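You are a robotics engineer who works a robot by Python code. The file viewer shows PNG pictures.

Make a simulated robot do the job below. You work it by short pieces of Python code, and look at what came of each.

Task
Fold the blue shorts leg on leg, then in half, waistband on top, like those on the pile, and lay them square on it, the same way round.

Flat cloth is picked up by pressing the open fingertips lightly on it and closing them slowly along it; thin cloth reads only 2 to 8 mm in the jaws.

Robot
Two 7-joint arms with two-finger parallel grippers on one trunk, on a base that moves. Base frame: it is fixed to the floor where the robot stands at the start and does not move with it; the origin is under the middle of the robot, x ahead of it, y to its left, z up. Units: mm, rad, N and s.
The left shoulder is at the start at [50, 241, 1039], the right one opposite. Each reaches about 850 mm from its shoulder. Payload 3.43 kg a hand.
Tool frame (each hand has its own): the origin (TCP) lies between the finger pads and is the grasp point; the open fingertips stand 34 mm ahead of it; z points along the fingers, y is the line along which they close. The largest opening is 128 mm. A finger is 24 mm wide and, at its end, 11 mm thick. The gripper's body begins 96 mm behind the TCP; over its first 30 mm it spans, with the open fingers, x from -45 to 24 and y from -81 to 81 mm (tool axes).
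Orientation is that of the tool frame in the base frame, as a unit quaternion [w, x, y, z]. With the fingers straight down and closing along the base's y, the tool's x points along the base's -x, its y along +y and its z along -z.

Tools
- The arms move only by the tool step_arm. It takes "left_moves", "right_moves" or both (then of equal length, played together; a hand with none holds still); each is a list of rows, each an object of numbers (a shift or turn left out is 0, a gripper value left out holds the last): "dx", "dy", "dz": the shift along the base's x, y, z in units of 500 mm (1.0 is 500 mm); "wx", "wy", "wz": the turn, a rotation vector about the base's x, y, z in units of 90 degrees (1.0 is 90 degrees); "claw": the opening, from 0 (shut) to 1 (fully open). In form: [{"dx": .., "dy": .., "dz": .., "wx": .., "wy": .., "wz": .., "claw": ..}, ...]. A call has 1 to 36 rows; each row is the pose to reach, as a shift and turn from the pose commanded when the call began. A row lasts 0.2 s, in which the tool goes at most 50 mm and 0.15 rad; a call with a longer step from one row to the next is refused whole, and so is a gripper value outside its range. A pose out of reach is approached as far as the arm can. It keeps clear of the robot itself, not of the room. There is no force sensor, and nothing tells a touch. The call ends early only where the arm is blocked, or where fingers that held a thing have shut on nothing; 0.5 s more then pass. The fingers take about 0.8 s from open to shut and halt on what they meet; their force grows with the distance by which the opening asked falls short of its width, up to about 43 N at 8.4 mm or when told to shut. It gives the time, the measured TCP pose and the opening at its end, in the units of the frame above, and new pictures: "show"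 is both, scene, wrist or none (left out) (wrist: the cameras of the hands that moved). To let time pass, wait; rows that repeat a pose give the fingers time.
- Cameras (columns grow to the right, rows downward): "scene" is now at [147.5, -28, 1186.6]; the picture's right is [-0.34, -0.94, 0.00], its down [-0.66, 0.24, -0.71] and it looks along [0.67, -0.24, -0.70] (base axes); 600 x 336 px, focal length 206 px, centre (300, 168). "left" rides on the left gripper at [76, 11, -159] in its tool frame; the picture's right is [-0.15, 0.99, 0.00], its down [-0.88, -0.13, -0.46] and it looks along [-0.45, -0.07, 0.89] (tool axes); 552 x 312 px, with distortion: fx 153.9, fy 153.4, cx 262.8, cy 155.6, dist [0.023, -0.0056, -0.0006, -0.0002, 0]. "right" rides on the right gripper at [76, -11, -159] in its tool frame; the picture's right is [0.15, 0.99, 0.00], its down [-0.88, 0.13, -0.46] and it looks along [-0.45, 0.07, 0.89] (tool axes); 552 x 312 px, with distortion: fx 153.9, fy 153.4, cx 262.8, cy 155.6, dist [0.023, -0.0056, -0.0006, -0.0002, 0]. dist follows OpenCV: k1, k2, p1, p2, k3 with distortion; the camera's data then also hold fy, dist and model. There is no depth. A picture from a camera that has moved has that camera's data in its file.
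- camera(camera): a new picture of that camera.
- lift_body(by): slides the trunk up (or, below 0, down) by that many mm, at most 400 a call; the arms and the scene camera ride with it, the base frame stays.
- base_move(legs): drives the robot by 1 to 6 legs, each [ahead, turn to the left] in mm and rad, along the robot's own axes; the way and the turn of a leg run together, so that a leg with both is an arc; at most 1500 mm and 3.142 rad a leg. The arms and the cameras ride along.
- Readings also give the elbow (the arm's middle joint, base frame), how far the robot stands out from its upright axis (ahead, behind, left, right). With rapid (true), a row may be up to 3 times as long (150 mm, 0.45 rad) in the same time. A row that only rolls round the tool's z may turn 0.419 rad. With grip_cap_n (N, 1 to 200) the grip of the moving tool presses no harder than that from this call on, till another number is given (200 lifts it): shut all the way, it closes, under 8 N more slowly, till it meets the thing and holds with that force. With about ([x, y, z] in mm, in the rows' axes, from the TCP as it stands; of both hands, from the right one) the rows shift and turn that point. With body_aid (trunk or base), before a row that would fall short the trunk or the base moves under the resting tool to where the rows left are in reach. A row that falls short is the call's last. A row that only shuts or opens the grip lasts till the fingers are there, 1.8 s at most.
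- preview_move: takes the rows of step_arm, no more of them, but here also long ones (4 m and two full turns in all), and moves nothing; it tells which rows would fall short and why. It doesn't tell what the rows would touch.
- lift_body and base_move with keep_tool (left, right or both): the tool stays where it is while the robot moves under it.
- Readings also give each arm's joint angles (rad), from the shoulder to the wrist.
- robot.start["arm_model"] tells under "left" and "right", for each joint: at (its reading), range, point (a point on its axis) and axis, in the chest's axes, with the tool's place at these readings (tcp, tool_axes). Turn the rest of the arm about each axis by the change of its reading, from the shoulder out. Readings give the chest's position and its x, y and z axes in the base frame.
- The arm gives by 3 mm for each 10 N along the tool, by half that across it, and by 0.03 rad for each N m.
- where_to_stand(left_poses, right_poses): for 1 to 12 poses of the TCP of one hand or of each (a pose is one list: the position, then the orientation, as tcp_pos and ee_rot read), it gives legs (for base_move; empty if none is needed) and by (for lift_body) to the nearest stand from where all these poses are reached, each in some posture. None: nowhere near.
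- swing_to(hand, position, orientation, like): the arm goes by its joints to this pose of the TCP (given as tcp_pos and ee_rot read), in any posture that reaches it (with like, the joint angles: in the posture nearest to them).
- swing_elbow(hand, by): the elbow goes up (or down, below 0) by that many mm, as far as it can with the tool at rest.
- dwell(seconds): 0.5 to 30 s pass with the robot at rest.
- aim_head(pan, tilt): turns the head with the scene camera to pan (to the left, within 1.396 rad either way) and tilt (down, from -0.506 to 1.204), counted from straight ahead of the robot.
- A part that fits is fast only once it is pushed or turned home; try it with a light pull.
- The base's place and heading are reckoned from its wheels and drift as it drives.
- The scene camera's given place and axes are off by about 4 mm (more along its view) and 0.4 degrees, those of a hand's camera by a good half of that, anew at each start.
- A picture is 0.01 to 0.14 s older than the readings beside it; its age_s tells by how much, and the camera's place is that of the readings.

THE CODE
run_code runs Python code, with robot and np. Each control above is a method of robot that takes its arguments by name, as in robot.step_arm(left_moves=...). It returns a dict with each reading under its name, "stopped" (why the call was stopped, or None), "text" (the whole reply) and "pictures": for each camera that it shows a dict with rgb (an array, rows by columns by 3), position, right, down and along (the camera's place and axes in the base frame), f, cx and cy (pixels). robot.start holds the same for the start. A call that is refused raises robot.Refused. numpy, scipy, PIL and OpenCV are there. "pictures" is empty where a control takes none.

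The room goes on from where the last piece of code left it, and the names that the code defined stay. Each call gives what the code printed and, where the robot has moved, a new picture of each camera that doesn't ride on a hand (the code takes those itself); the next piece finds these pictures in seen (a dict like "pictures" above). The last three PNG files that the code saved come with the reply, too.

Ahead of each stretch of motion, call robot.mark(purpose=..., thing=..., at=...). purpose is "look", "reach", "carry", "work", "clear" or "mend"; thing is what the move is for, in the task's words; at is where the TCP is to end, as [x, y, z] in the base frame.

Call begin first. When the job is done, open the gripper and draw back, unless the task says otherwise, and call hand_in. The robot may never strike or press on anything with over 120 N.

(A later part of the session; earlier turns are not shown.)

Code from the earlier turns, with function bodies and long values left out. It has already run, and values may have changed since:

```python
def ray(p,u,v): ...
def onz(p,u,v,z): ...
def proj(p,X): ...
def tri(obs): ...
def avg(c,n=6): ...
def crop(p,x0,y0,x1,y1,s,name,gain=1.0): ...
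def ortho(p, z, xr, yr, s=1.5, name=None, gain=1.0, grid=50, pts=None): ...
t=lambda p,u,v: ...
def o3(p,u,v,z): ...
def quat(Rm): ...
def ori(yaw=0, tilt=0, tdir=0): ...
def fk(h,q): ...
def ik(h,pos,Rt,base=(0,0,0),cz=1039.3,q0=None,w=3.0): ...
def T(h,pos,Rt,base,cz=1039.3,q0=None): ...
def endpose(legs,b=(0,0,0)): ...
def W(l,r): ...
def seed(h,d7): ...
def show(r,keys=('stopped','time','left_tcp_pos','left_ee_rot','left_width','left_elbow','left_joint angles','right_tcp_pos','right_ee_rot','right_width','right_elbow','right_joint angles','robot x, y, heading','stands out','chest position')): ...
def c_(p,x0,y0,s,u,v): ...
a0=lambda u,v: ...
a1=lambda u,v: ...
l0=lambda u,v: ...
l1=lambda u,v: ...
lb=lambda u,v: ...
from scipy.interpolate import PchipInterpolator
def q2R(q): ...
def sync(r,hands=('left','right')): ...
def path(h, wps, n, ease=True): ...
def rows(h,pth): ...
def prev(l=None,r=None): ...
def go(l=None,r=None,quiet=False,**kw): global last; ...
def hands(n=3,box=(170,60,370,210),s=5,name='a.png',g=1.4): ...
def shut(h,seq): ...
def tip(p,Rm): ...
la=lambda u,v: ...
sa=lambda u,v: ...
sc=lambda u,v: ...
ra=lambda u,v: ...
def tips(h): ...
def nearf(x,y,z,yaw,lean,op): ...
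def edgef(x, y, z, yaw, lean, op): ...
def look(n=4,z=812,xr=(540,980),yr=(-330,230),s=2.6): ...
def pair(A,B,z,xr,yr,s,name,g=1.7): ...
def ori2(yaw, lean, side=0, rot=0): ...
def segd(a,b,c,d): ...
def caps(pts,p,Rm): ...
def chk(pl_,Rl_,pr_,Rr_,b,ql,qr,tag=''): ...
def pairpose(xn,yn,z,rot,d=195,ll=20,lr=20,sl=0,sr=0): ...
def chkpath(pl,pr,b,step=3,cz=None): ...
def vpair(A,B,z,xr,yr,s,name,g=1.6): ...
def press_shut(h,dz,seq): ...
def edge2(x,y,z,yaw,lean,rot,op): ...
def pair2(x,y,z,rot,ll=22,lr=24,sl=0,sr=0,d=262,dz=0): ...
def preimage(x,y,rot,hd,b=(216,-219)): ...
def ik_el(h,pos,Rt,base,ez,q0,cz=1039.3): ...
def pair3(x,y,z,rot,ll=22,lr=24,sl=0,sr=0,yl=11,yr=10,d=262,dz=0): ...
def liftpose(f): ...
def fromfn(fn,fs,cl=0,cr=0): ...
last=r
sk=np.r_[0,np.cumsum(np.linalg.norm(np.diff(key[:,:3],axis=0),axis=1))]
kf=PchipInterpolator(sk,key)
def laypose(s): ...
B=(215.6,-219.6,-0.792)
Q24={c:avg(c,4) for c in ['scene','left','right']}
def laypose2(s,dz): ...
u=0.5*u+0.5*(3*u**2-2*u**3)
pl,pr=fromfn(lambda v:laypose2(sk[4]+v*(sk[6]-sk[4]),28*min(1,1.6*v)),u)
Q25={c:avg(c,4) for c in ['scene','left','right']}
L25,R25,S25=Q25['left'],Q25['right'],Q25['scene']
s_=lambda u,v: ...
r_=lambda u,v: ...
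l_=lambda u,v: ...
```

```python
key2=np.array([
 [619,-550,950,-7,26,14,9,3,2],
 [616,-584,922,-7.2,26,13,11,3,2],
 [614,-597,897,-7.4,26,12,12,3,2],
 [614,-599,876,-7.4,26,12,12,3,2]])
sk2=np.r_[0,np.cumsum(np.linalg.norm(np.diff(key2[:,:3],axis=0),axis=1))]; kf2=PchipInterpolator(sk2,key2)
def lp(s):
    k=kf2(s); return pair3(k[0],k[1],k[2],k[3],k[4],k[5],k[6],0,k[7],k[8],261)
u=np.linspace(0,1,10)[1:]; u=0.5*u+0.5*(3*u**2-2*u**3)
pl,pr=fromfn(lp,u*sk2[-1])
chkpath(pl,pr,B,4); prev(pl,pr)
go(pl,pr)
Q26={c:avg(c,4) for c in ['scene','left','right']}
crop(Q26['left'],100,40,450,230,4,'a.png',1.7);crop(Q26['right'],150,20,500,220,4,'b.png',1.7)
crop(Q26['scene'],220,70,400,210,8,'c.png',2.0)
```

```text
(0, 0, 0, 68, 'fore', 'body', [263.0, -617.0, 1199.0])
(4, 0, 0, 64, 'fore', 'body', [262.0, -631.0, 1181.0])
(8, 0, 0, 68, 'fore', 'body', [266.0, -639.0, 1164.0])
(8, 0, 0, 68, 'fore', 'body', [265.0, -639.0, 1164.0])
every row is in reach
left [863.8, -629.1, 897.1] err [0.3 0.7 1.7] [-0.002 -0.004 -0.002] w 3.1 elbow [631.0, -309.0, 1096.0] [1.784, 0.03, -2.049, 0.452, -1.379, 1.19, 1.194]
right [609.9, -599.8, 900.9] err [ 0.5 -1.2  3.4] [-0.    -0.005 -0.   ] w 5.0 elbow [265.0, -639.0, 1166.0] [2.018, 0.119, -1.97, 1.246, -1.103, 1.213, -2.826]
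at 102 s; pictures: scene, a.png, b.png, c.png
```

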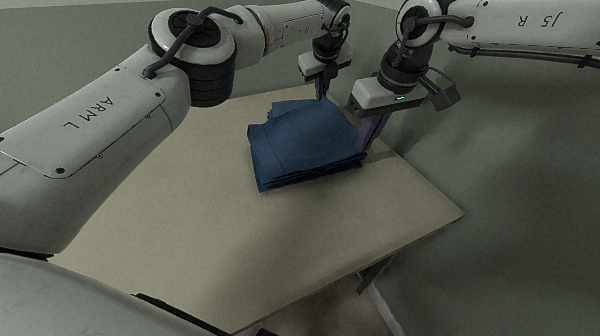

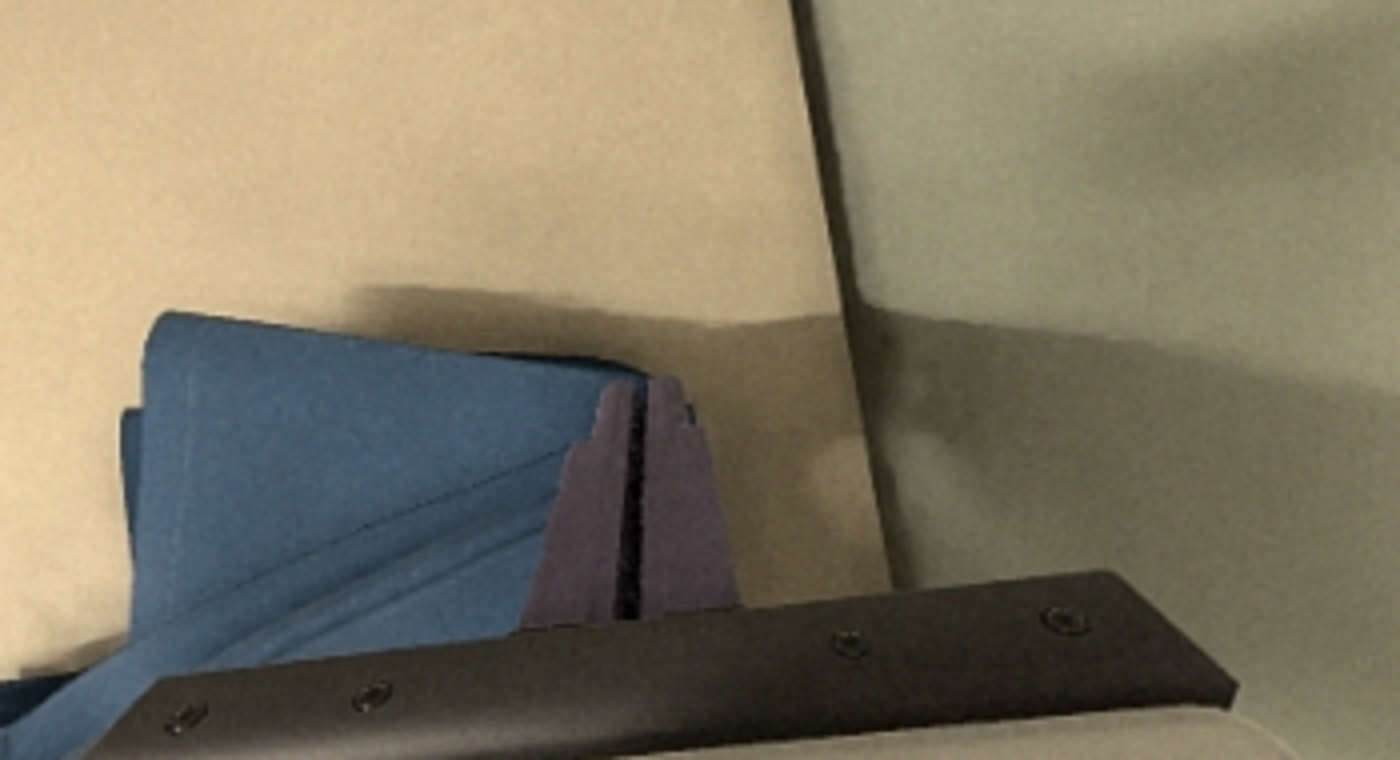

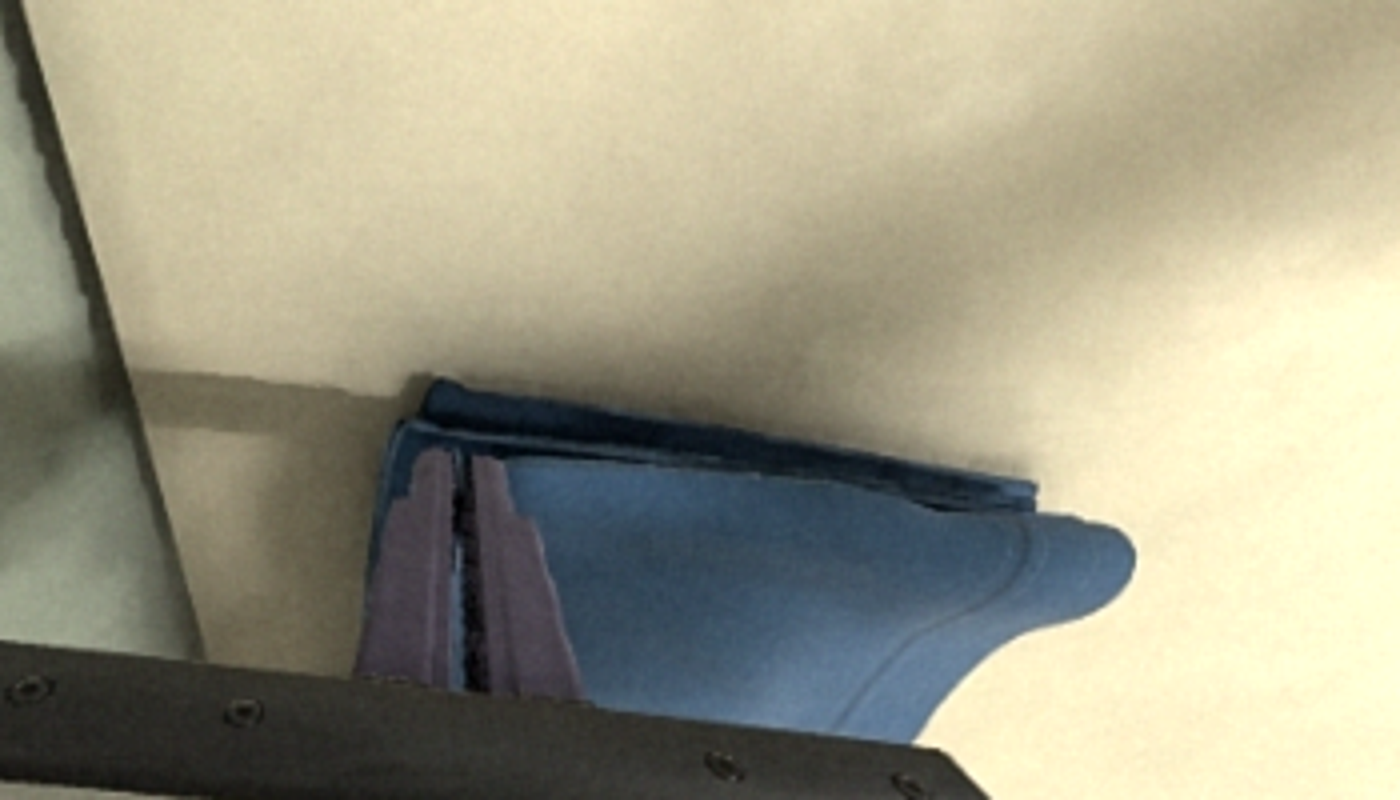

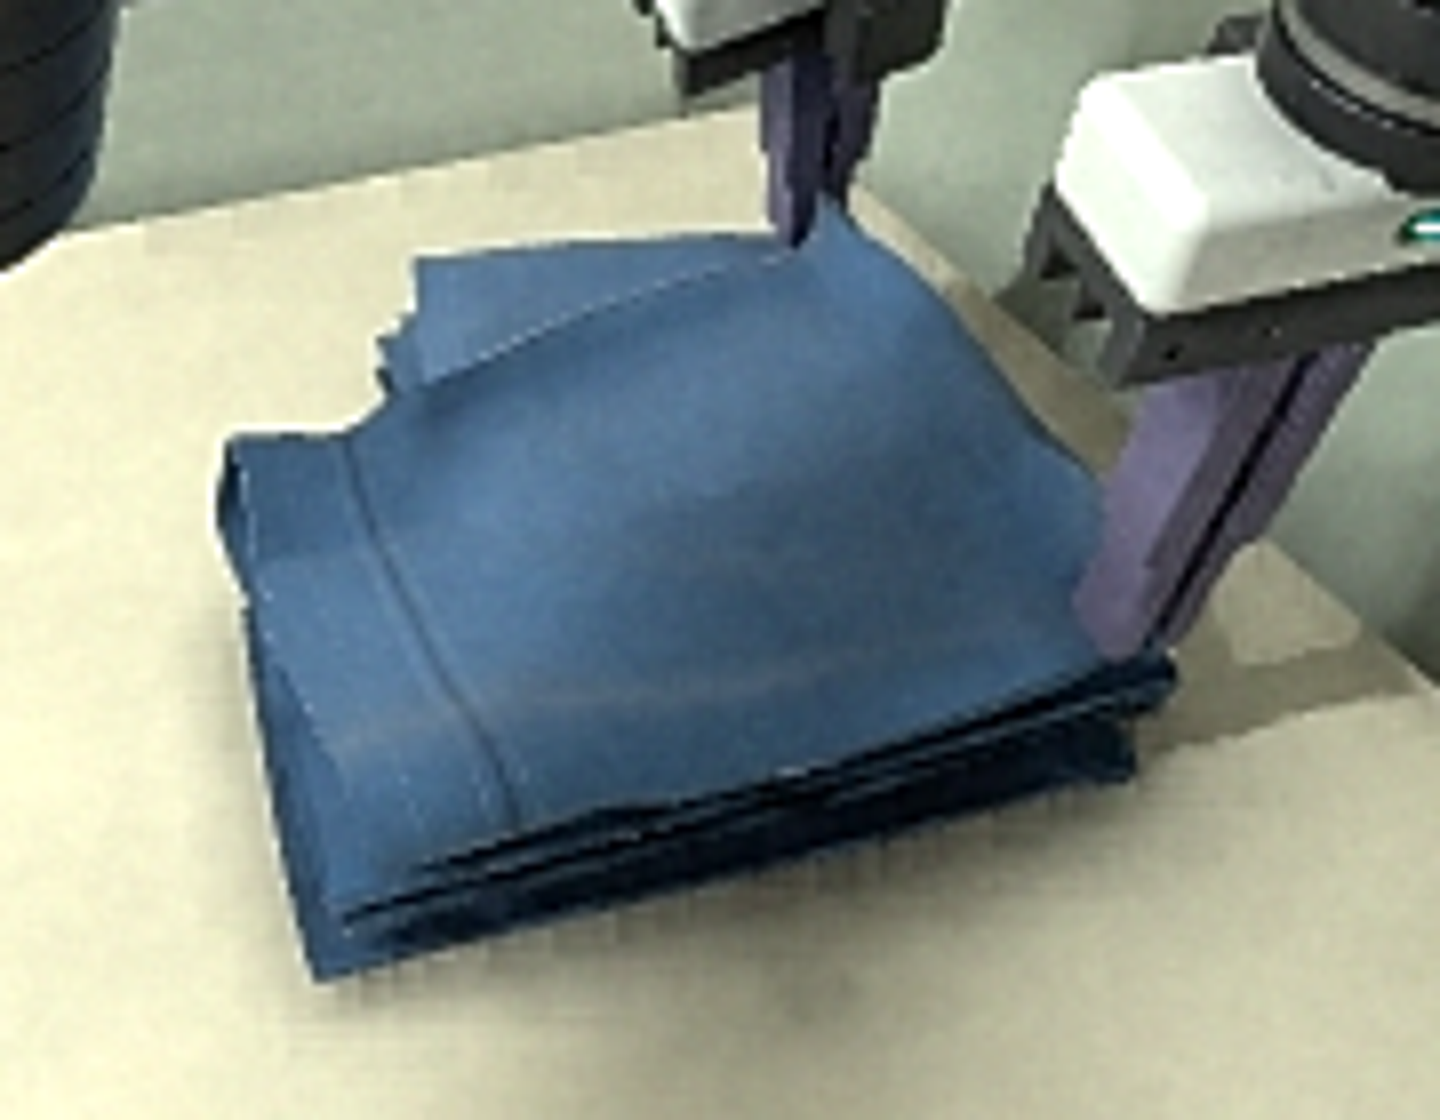

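```python
L26,R26,S26=Q26['left'],Q26['right'],Q26['scene']
s_=lambda u,v:c_(S26,220,70,8,u,v); r_=lambda u,v:c_(R26,150,20,4,u,v); l_=lambda u,v:c_(L26,100,40,4,u,v)
print('hem far',tri([s_(415,258),l_(165,312)]))
print('waist seam near',tri([s_(520,828),r_(1024,515)]))
print('waist near',tri([s_(365,890),r_(1115,527)]))
print('waist far',[onz(*s_(225,440),z).round(0) for z in (880,890)])
print('pile waist near',tri([s_(340,920),r_(1035,484)]),'pile fold near',tri([s_(1178,672),r_(402,420)]))
ortho(S26,866,(560,960),(-700,-280),3,'a.png',1.9,grid=25)
ortho(R26,866,(560,760),(-700,-280),3,'b.png',1.9,grid=25)
ortho(L26,862,(780,980),(-700,-280),3,'c.png',1.9,grid=25)
```

```text
hem far (array([ 942.7, -488.5,  850.4]), [1.9, 1.9])
waist seam near (array([ 620.7, -401.8,  861.8]), [0.9, 0.9])
waist near (array([ 627.5, -359. ,  853.1]), [0.8, 0.8])
waist far [array([ 805., -375.,  880.]), array([ 790., -373.,  890.])]
pile waist near (array([ 640.2, -355. ,  818.8]), [6.5, 6.5]) pile fold near (array([ 611. , -619.1,  840.3]), [2.8, 2.8])
at 102 s; pictures: a.png, b.png, c.png
```

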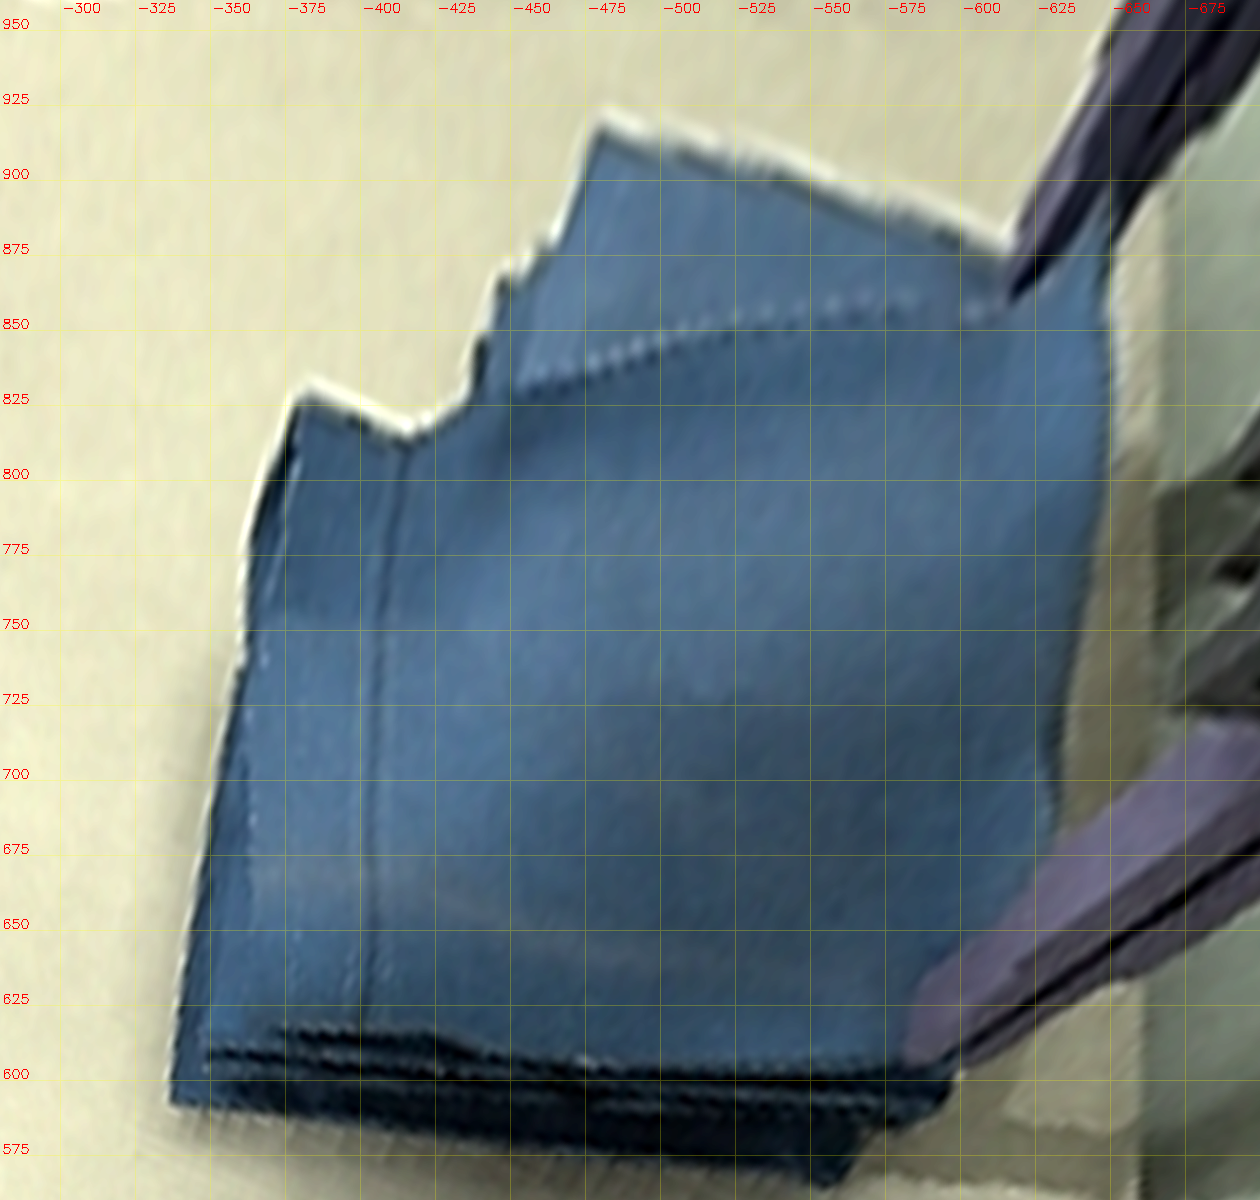

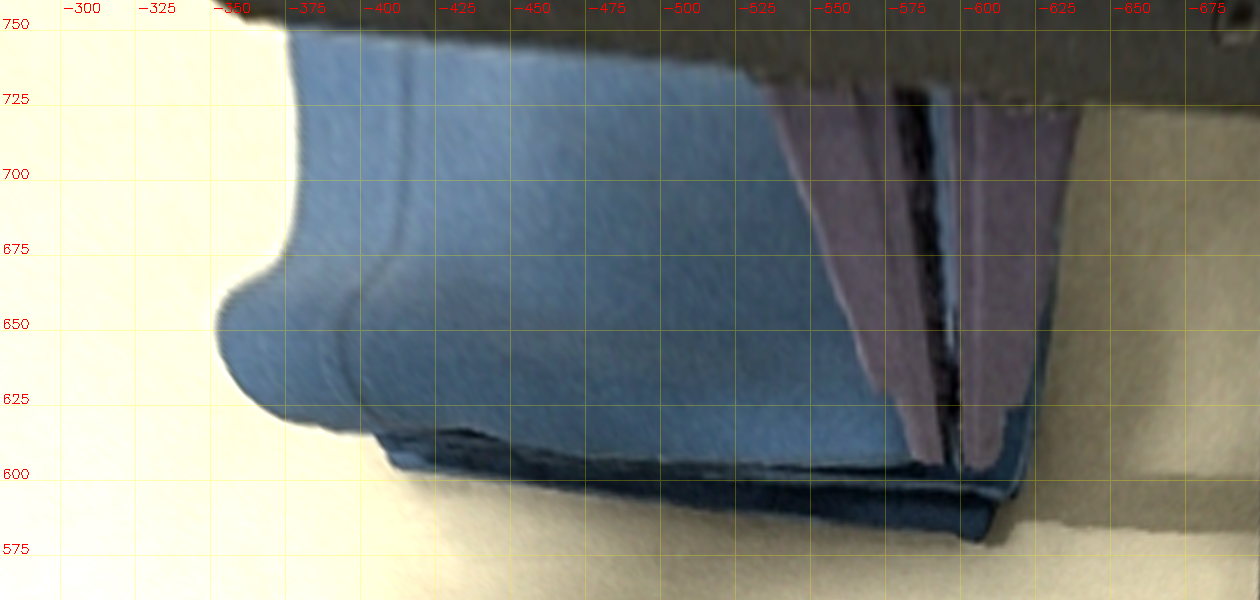

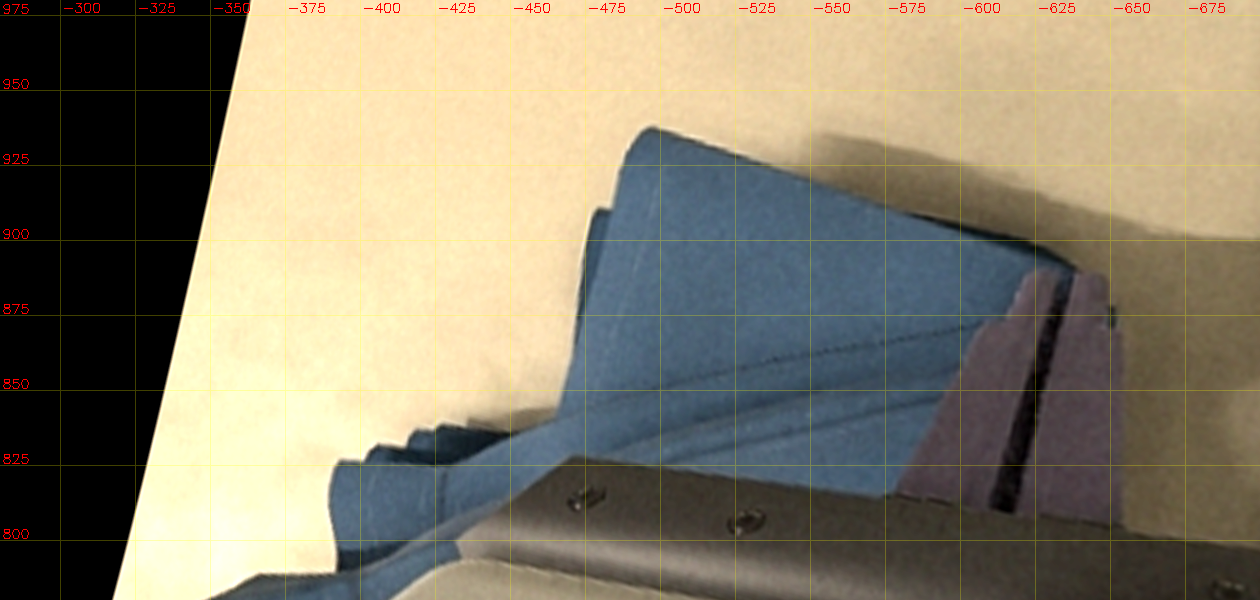

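```python
robot.mark(purpose='clear',thing='folded blue shorts on the pile',at=[600,-590,1000])
def rel(x,y,z,sl,op,ll=26,lr=12):
    a,b,c,d=pair3(x,y,z,-7.4,ll,lr,sl,0,3,2,261); return (a,b,op),(c,d,op)
w=[rel(614,-599,885,12,0),rel(613,-606,886,14,20),rel(612,-614,888,17,38),rel(612,-617,908,19,40),rel(611,-616,940,20,42),rel(607,-600,985,20,46,28,14)]
pl=path('left',[a for a,b in w],18,ease=False); pr=path('right',[b for a,b in w],18,ease=False)
chkpath(pl,pr,B,4); prev(pl,pr)
```

```text
(0, 0, 0, 67, 'fore', 'body', [265.0, -638.0, 1167.0])
(4, 0, 0, 68, 'fore', 'body', [264.0, -638.0, 1168.0])
(8, 0, 0, 76, 'fore', 'body', [261.0, -641.0, 1167.0])
(12, 0, 0, 77, 'fore', 'body', [259.0, -637.0, 1177.0])
(16, 0, 0, 74, 'fore', 'body', [251.0, -628.0, 1199.0])
(17, 0, 0, 74, 'fore', 'body', [247.0, -625.0, 1207.0])
every row is in reach
at 102 s; pictures: scene
```

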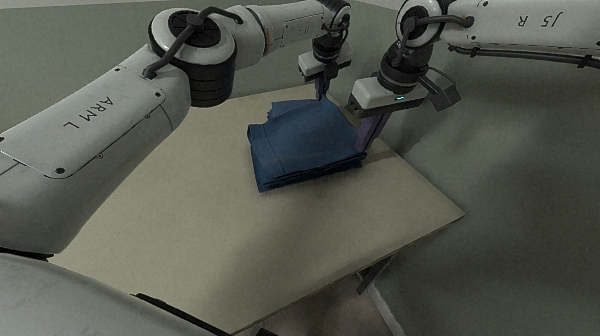

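```python
go(pl,pr)
Q27={c:avg(c,6) for c in ['scene','left','right']}
crop(Q27['left'],100,60,380,220,5,'a.png',1.8);crop(Q27['right'],190,60,470,220,5,'b.png',1.8)
crop(Q27['scene'],220,70,400,210,8,'c.png',2.0)
```

```text
left [856.9, -627.4, 1004.2] err [0.8 0.8 0.8] [-0.001  0.005 -0.004] w 44.6 elbow [641.0, -274.0, 1154.0] [1.976, 0.134, -1.988, 0.623, -1.363, 1.211, 1.276]
right [602.1, -600.1, 1007.2] err [ 0.4 -0.6  0.9] [-0.005 -0.     0.001] w 46.8 elbow [247.0, -624.0, 1207.0] [2.162, 0.127, -1.878, 1.152, -1.016, 1.391, -2.889]
at 106 s; pictures: scene, a.png, b.png, c.png
```

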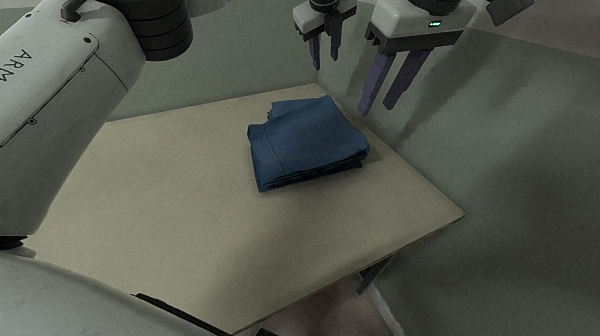

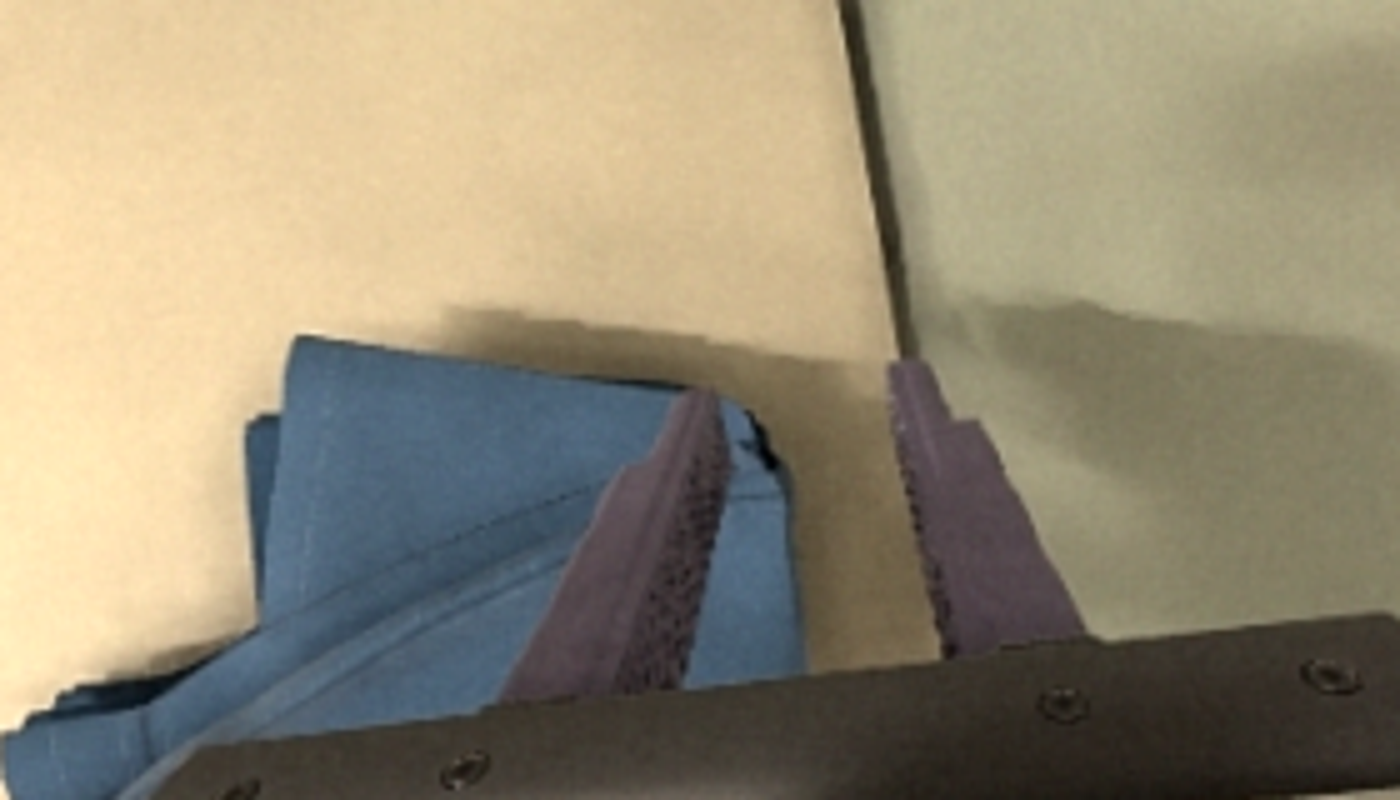

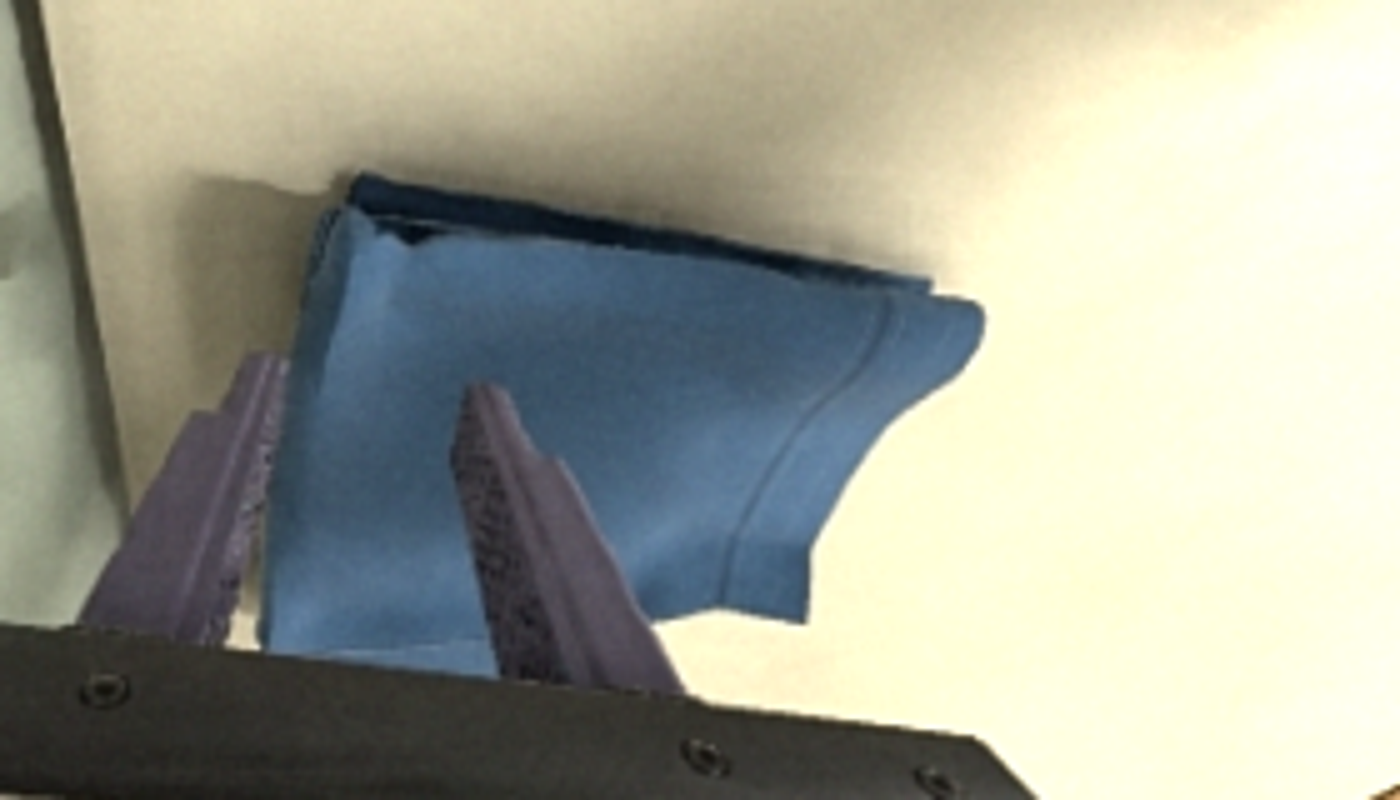

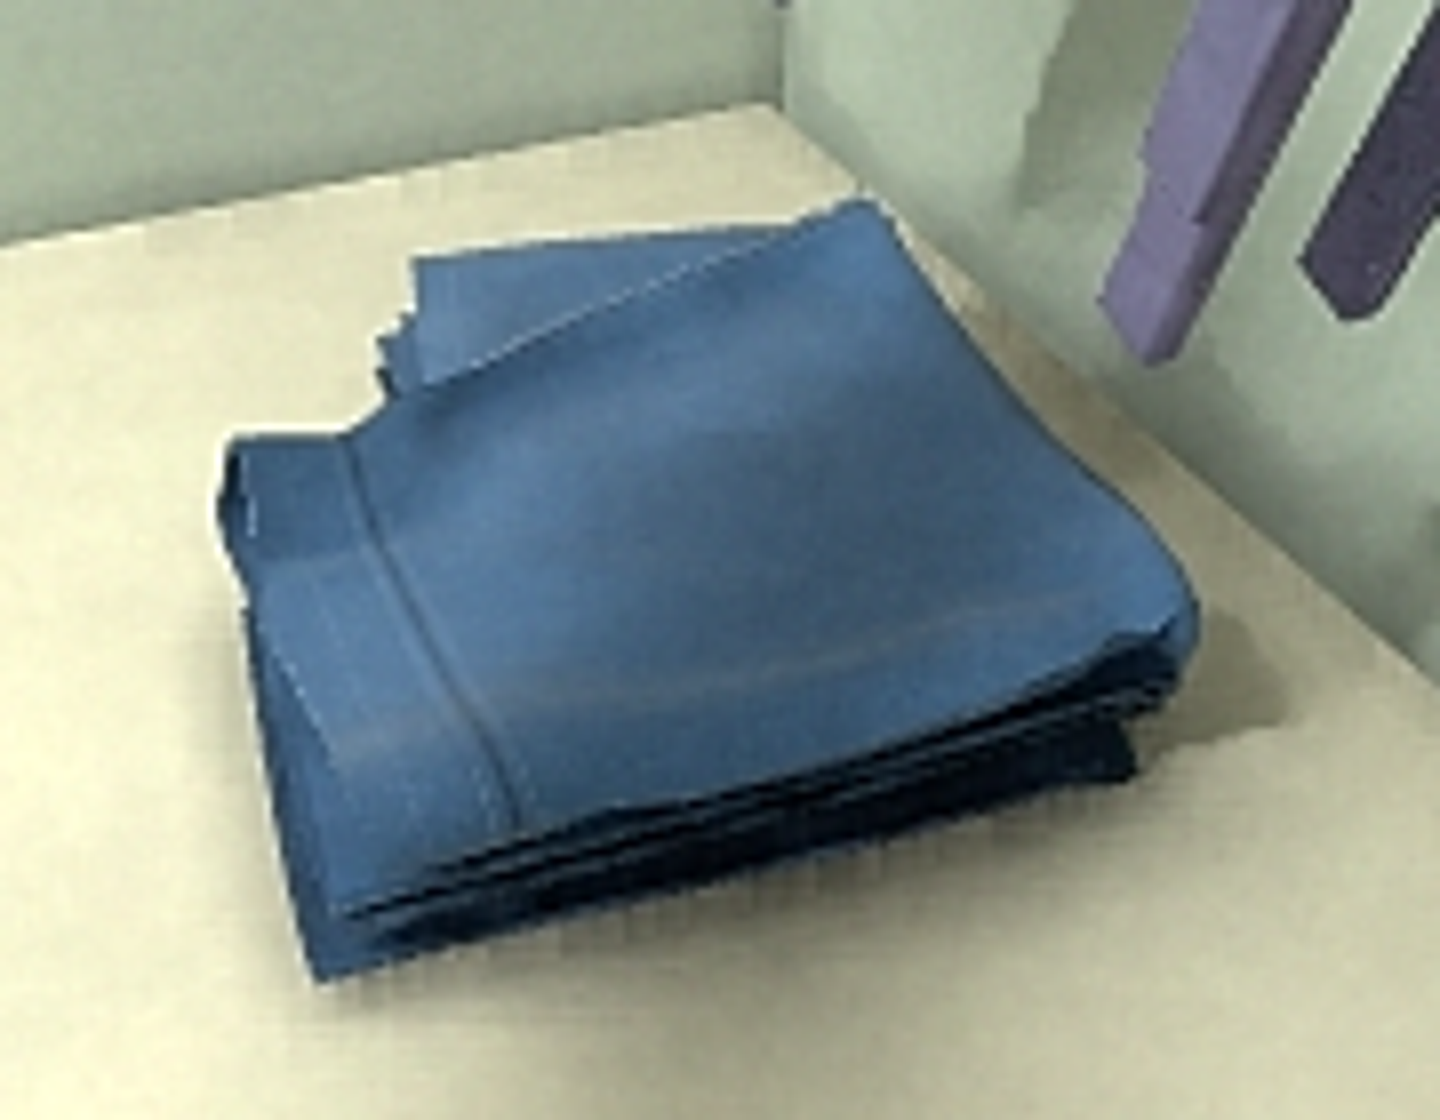

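```python
B=(215.6,-219.6,-0.792)
aL,RL_,aR,RR_=pair3(615,-480,1075,-6.8,26,20,10,0,6,5,261)
print(aL,aR)
pl=path('left',[(aL,RL_,80)],8); pr=path('right',[(aR,RR_,80)],8)
chkpath(pl,pr,B,2); prev(pl,pr)
```

```text
[ 864.69233294 -509.33003271 1094.64811855] [ 607.47926971 -479.76365153 1095.67323766]
(0, 0, 0, 75, 'fore', 'body', [247.0, -622.0, 1211.0])
(2, 0, 0, 76, 'fore', 'body', [246.0, -610.0, 1225.0])
(4, 0, 0, 74, 'fore', 'body', [246.0, -593.0, 1239.0])
(6, 0, 0, 70, 'fore', 'body', [248.0, -577.0, 1251.0])
(7, 0, 0, 68, 'fore', 'body', [248.0, -572.0, 1254.0])
every row is in reach
at 106 s; pictures: scene
```

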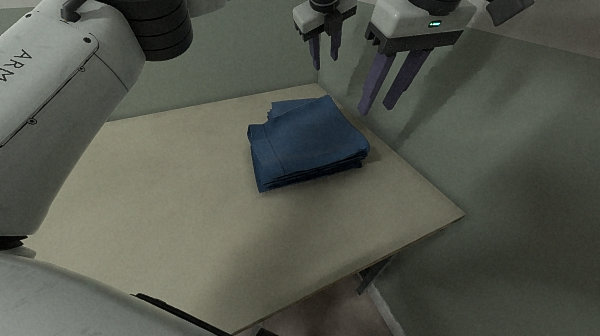

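```python
robot.mark(purpose='clear',thing='blue shorts',at=[float(v) for v in aR])
r=go(pl,pr)
import PIL.Image as I
S=avg('scene',6); L_=avg('left',6); R_=avg('right',6)
crop(S,220,70,400,210,5,'f_scene.png',1.6)
crop(L_,120,0,420,312,3,'f_left.png',1.6)
crop(R_,120,0,420,312,3,'f_right.png',1.6)
```

```text
left [865.2, -508.5, 1095.1] err [0.5 0.8 0.5] [-0.    -0.001  0.001] w 79.7 elbow [647.0, -210.0, 1214.0] [2.215, 0.293, -2.044, 0.766, -1.304, 1.52, 1.189]
right [607.8, -480.1, 1096.5] err [ 0.3 -0.3  0.8] [-0.003 -0.003  0.002] w 79.7 elbow [248.0, -571.0, 1255.0] [2.349, 0.007, -1.742, 1.176, -0.932, 1.414, -2.738]
at 108 s; pictures: scene, f_scene.png, f_left.png, f_right.png
```

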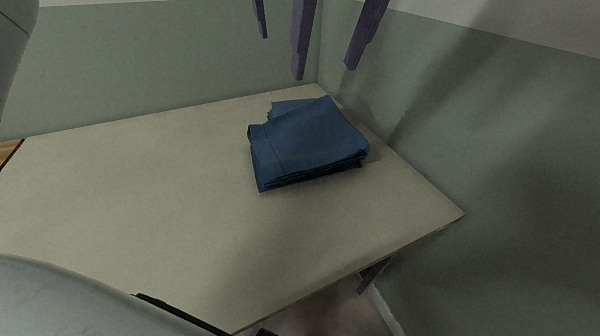

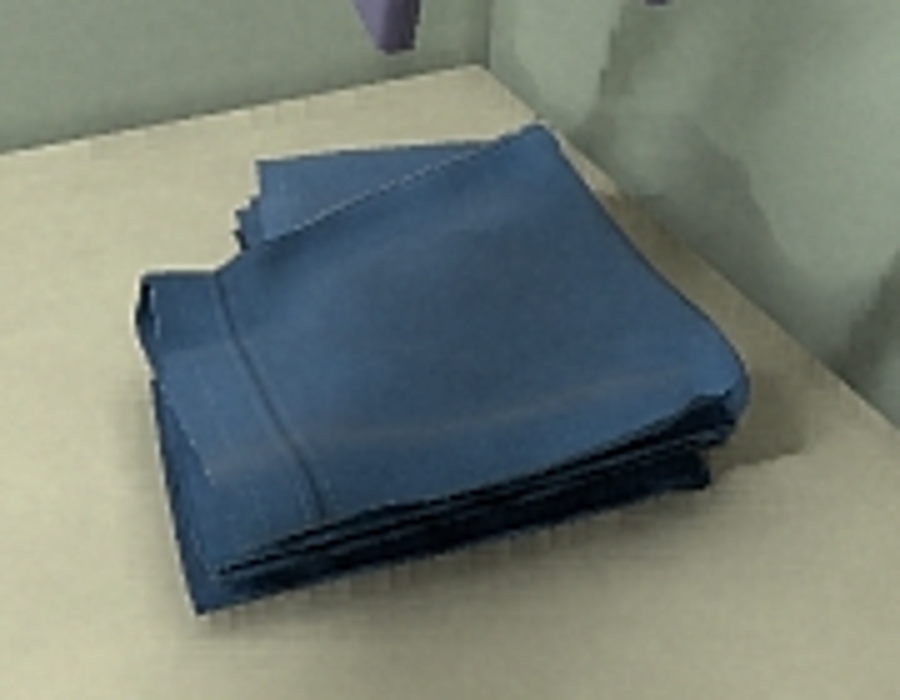

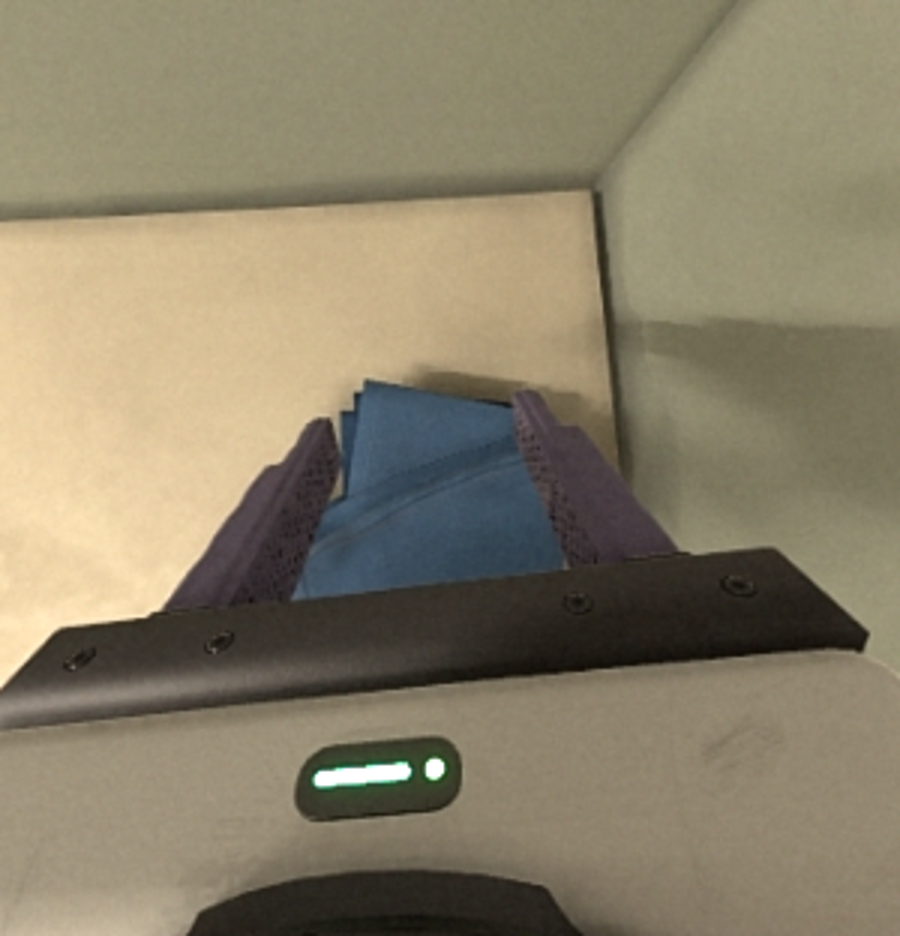

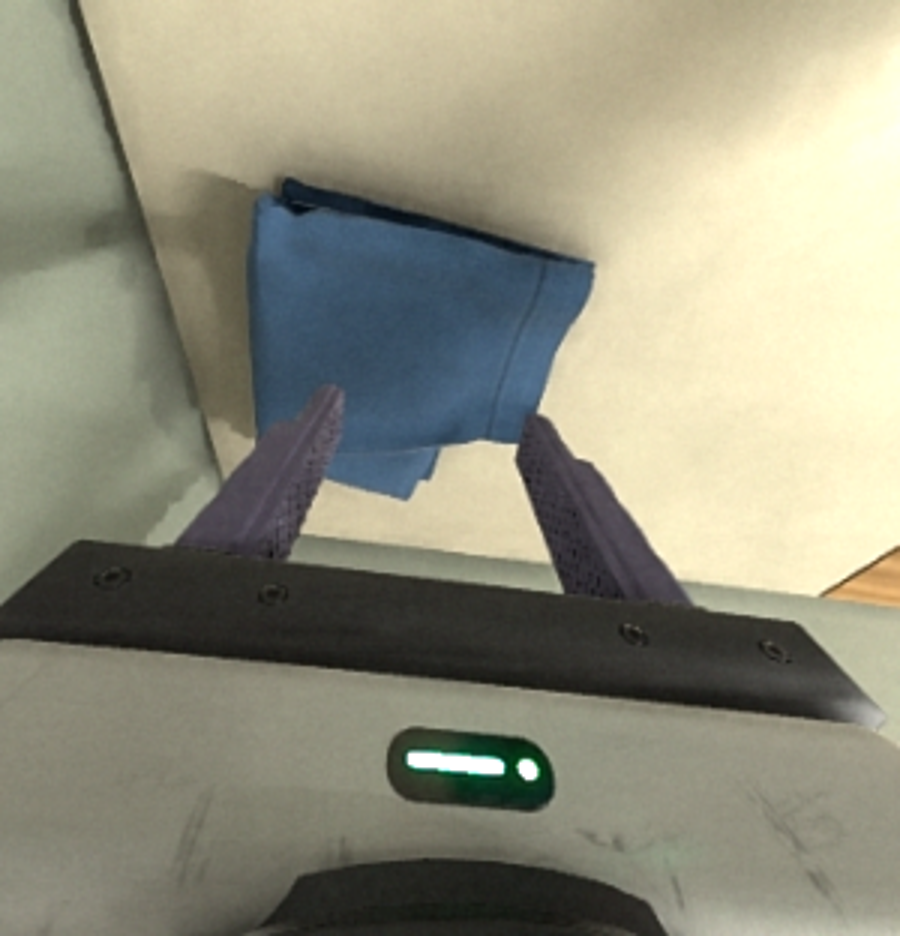

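Request:
hand_in()

```text
Handed in.
```

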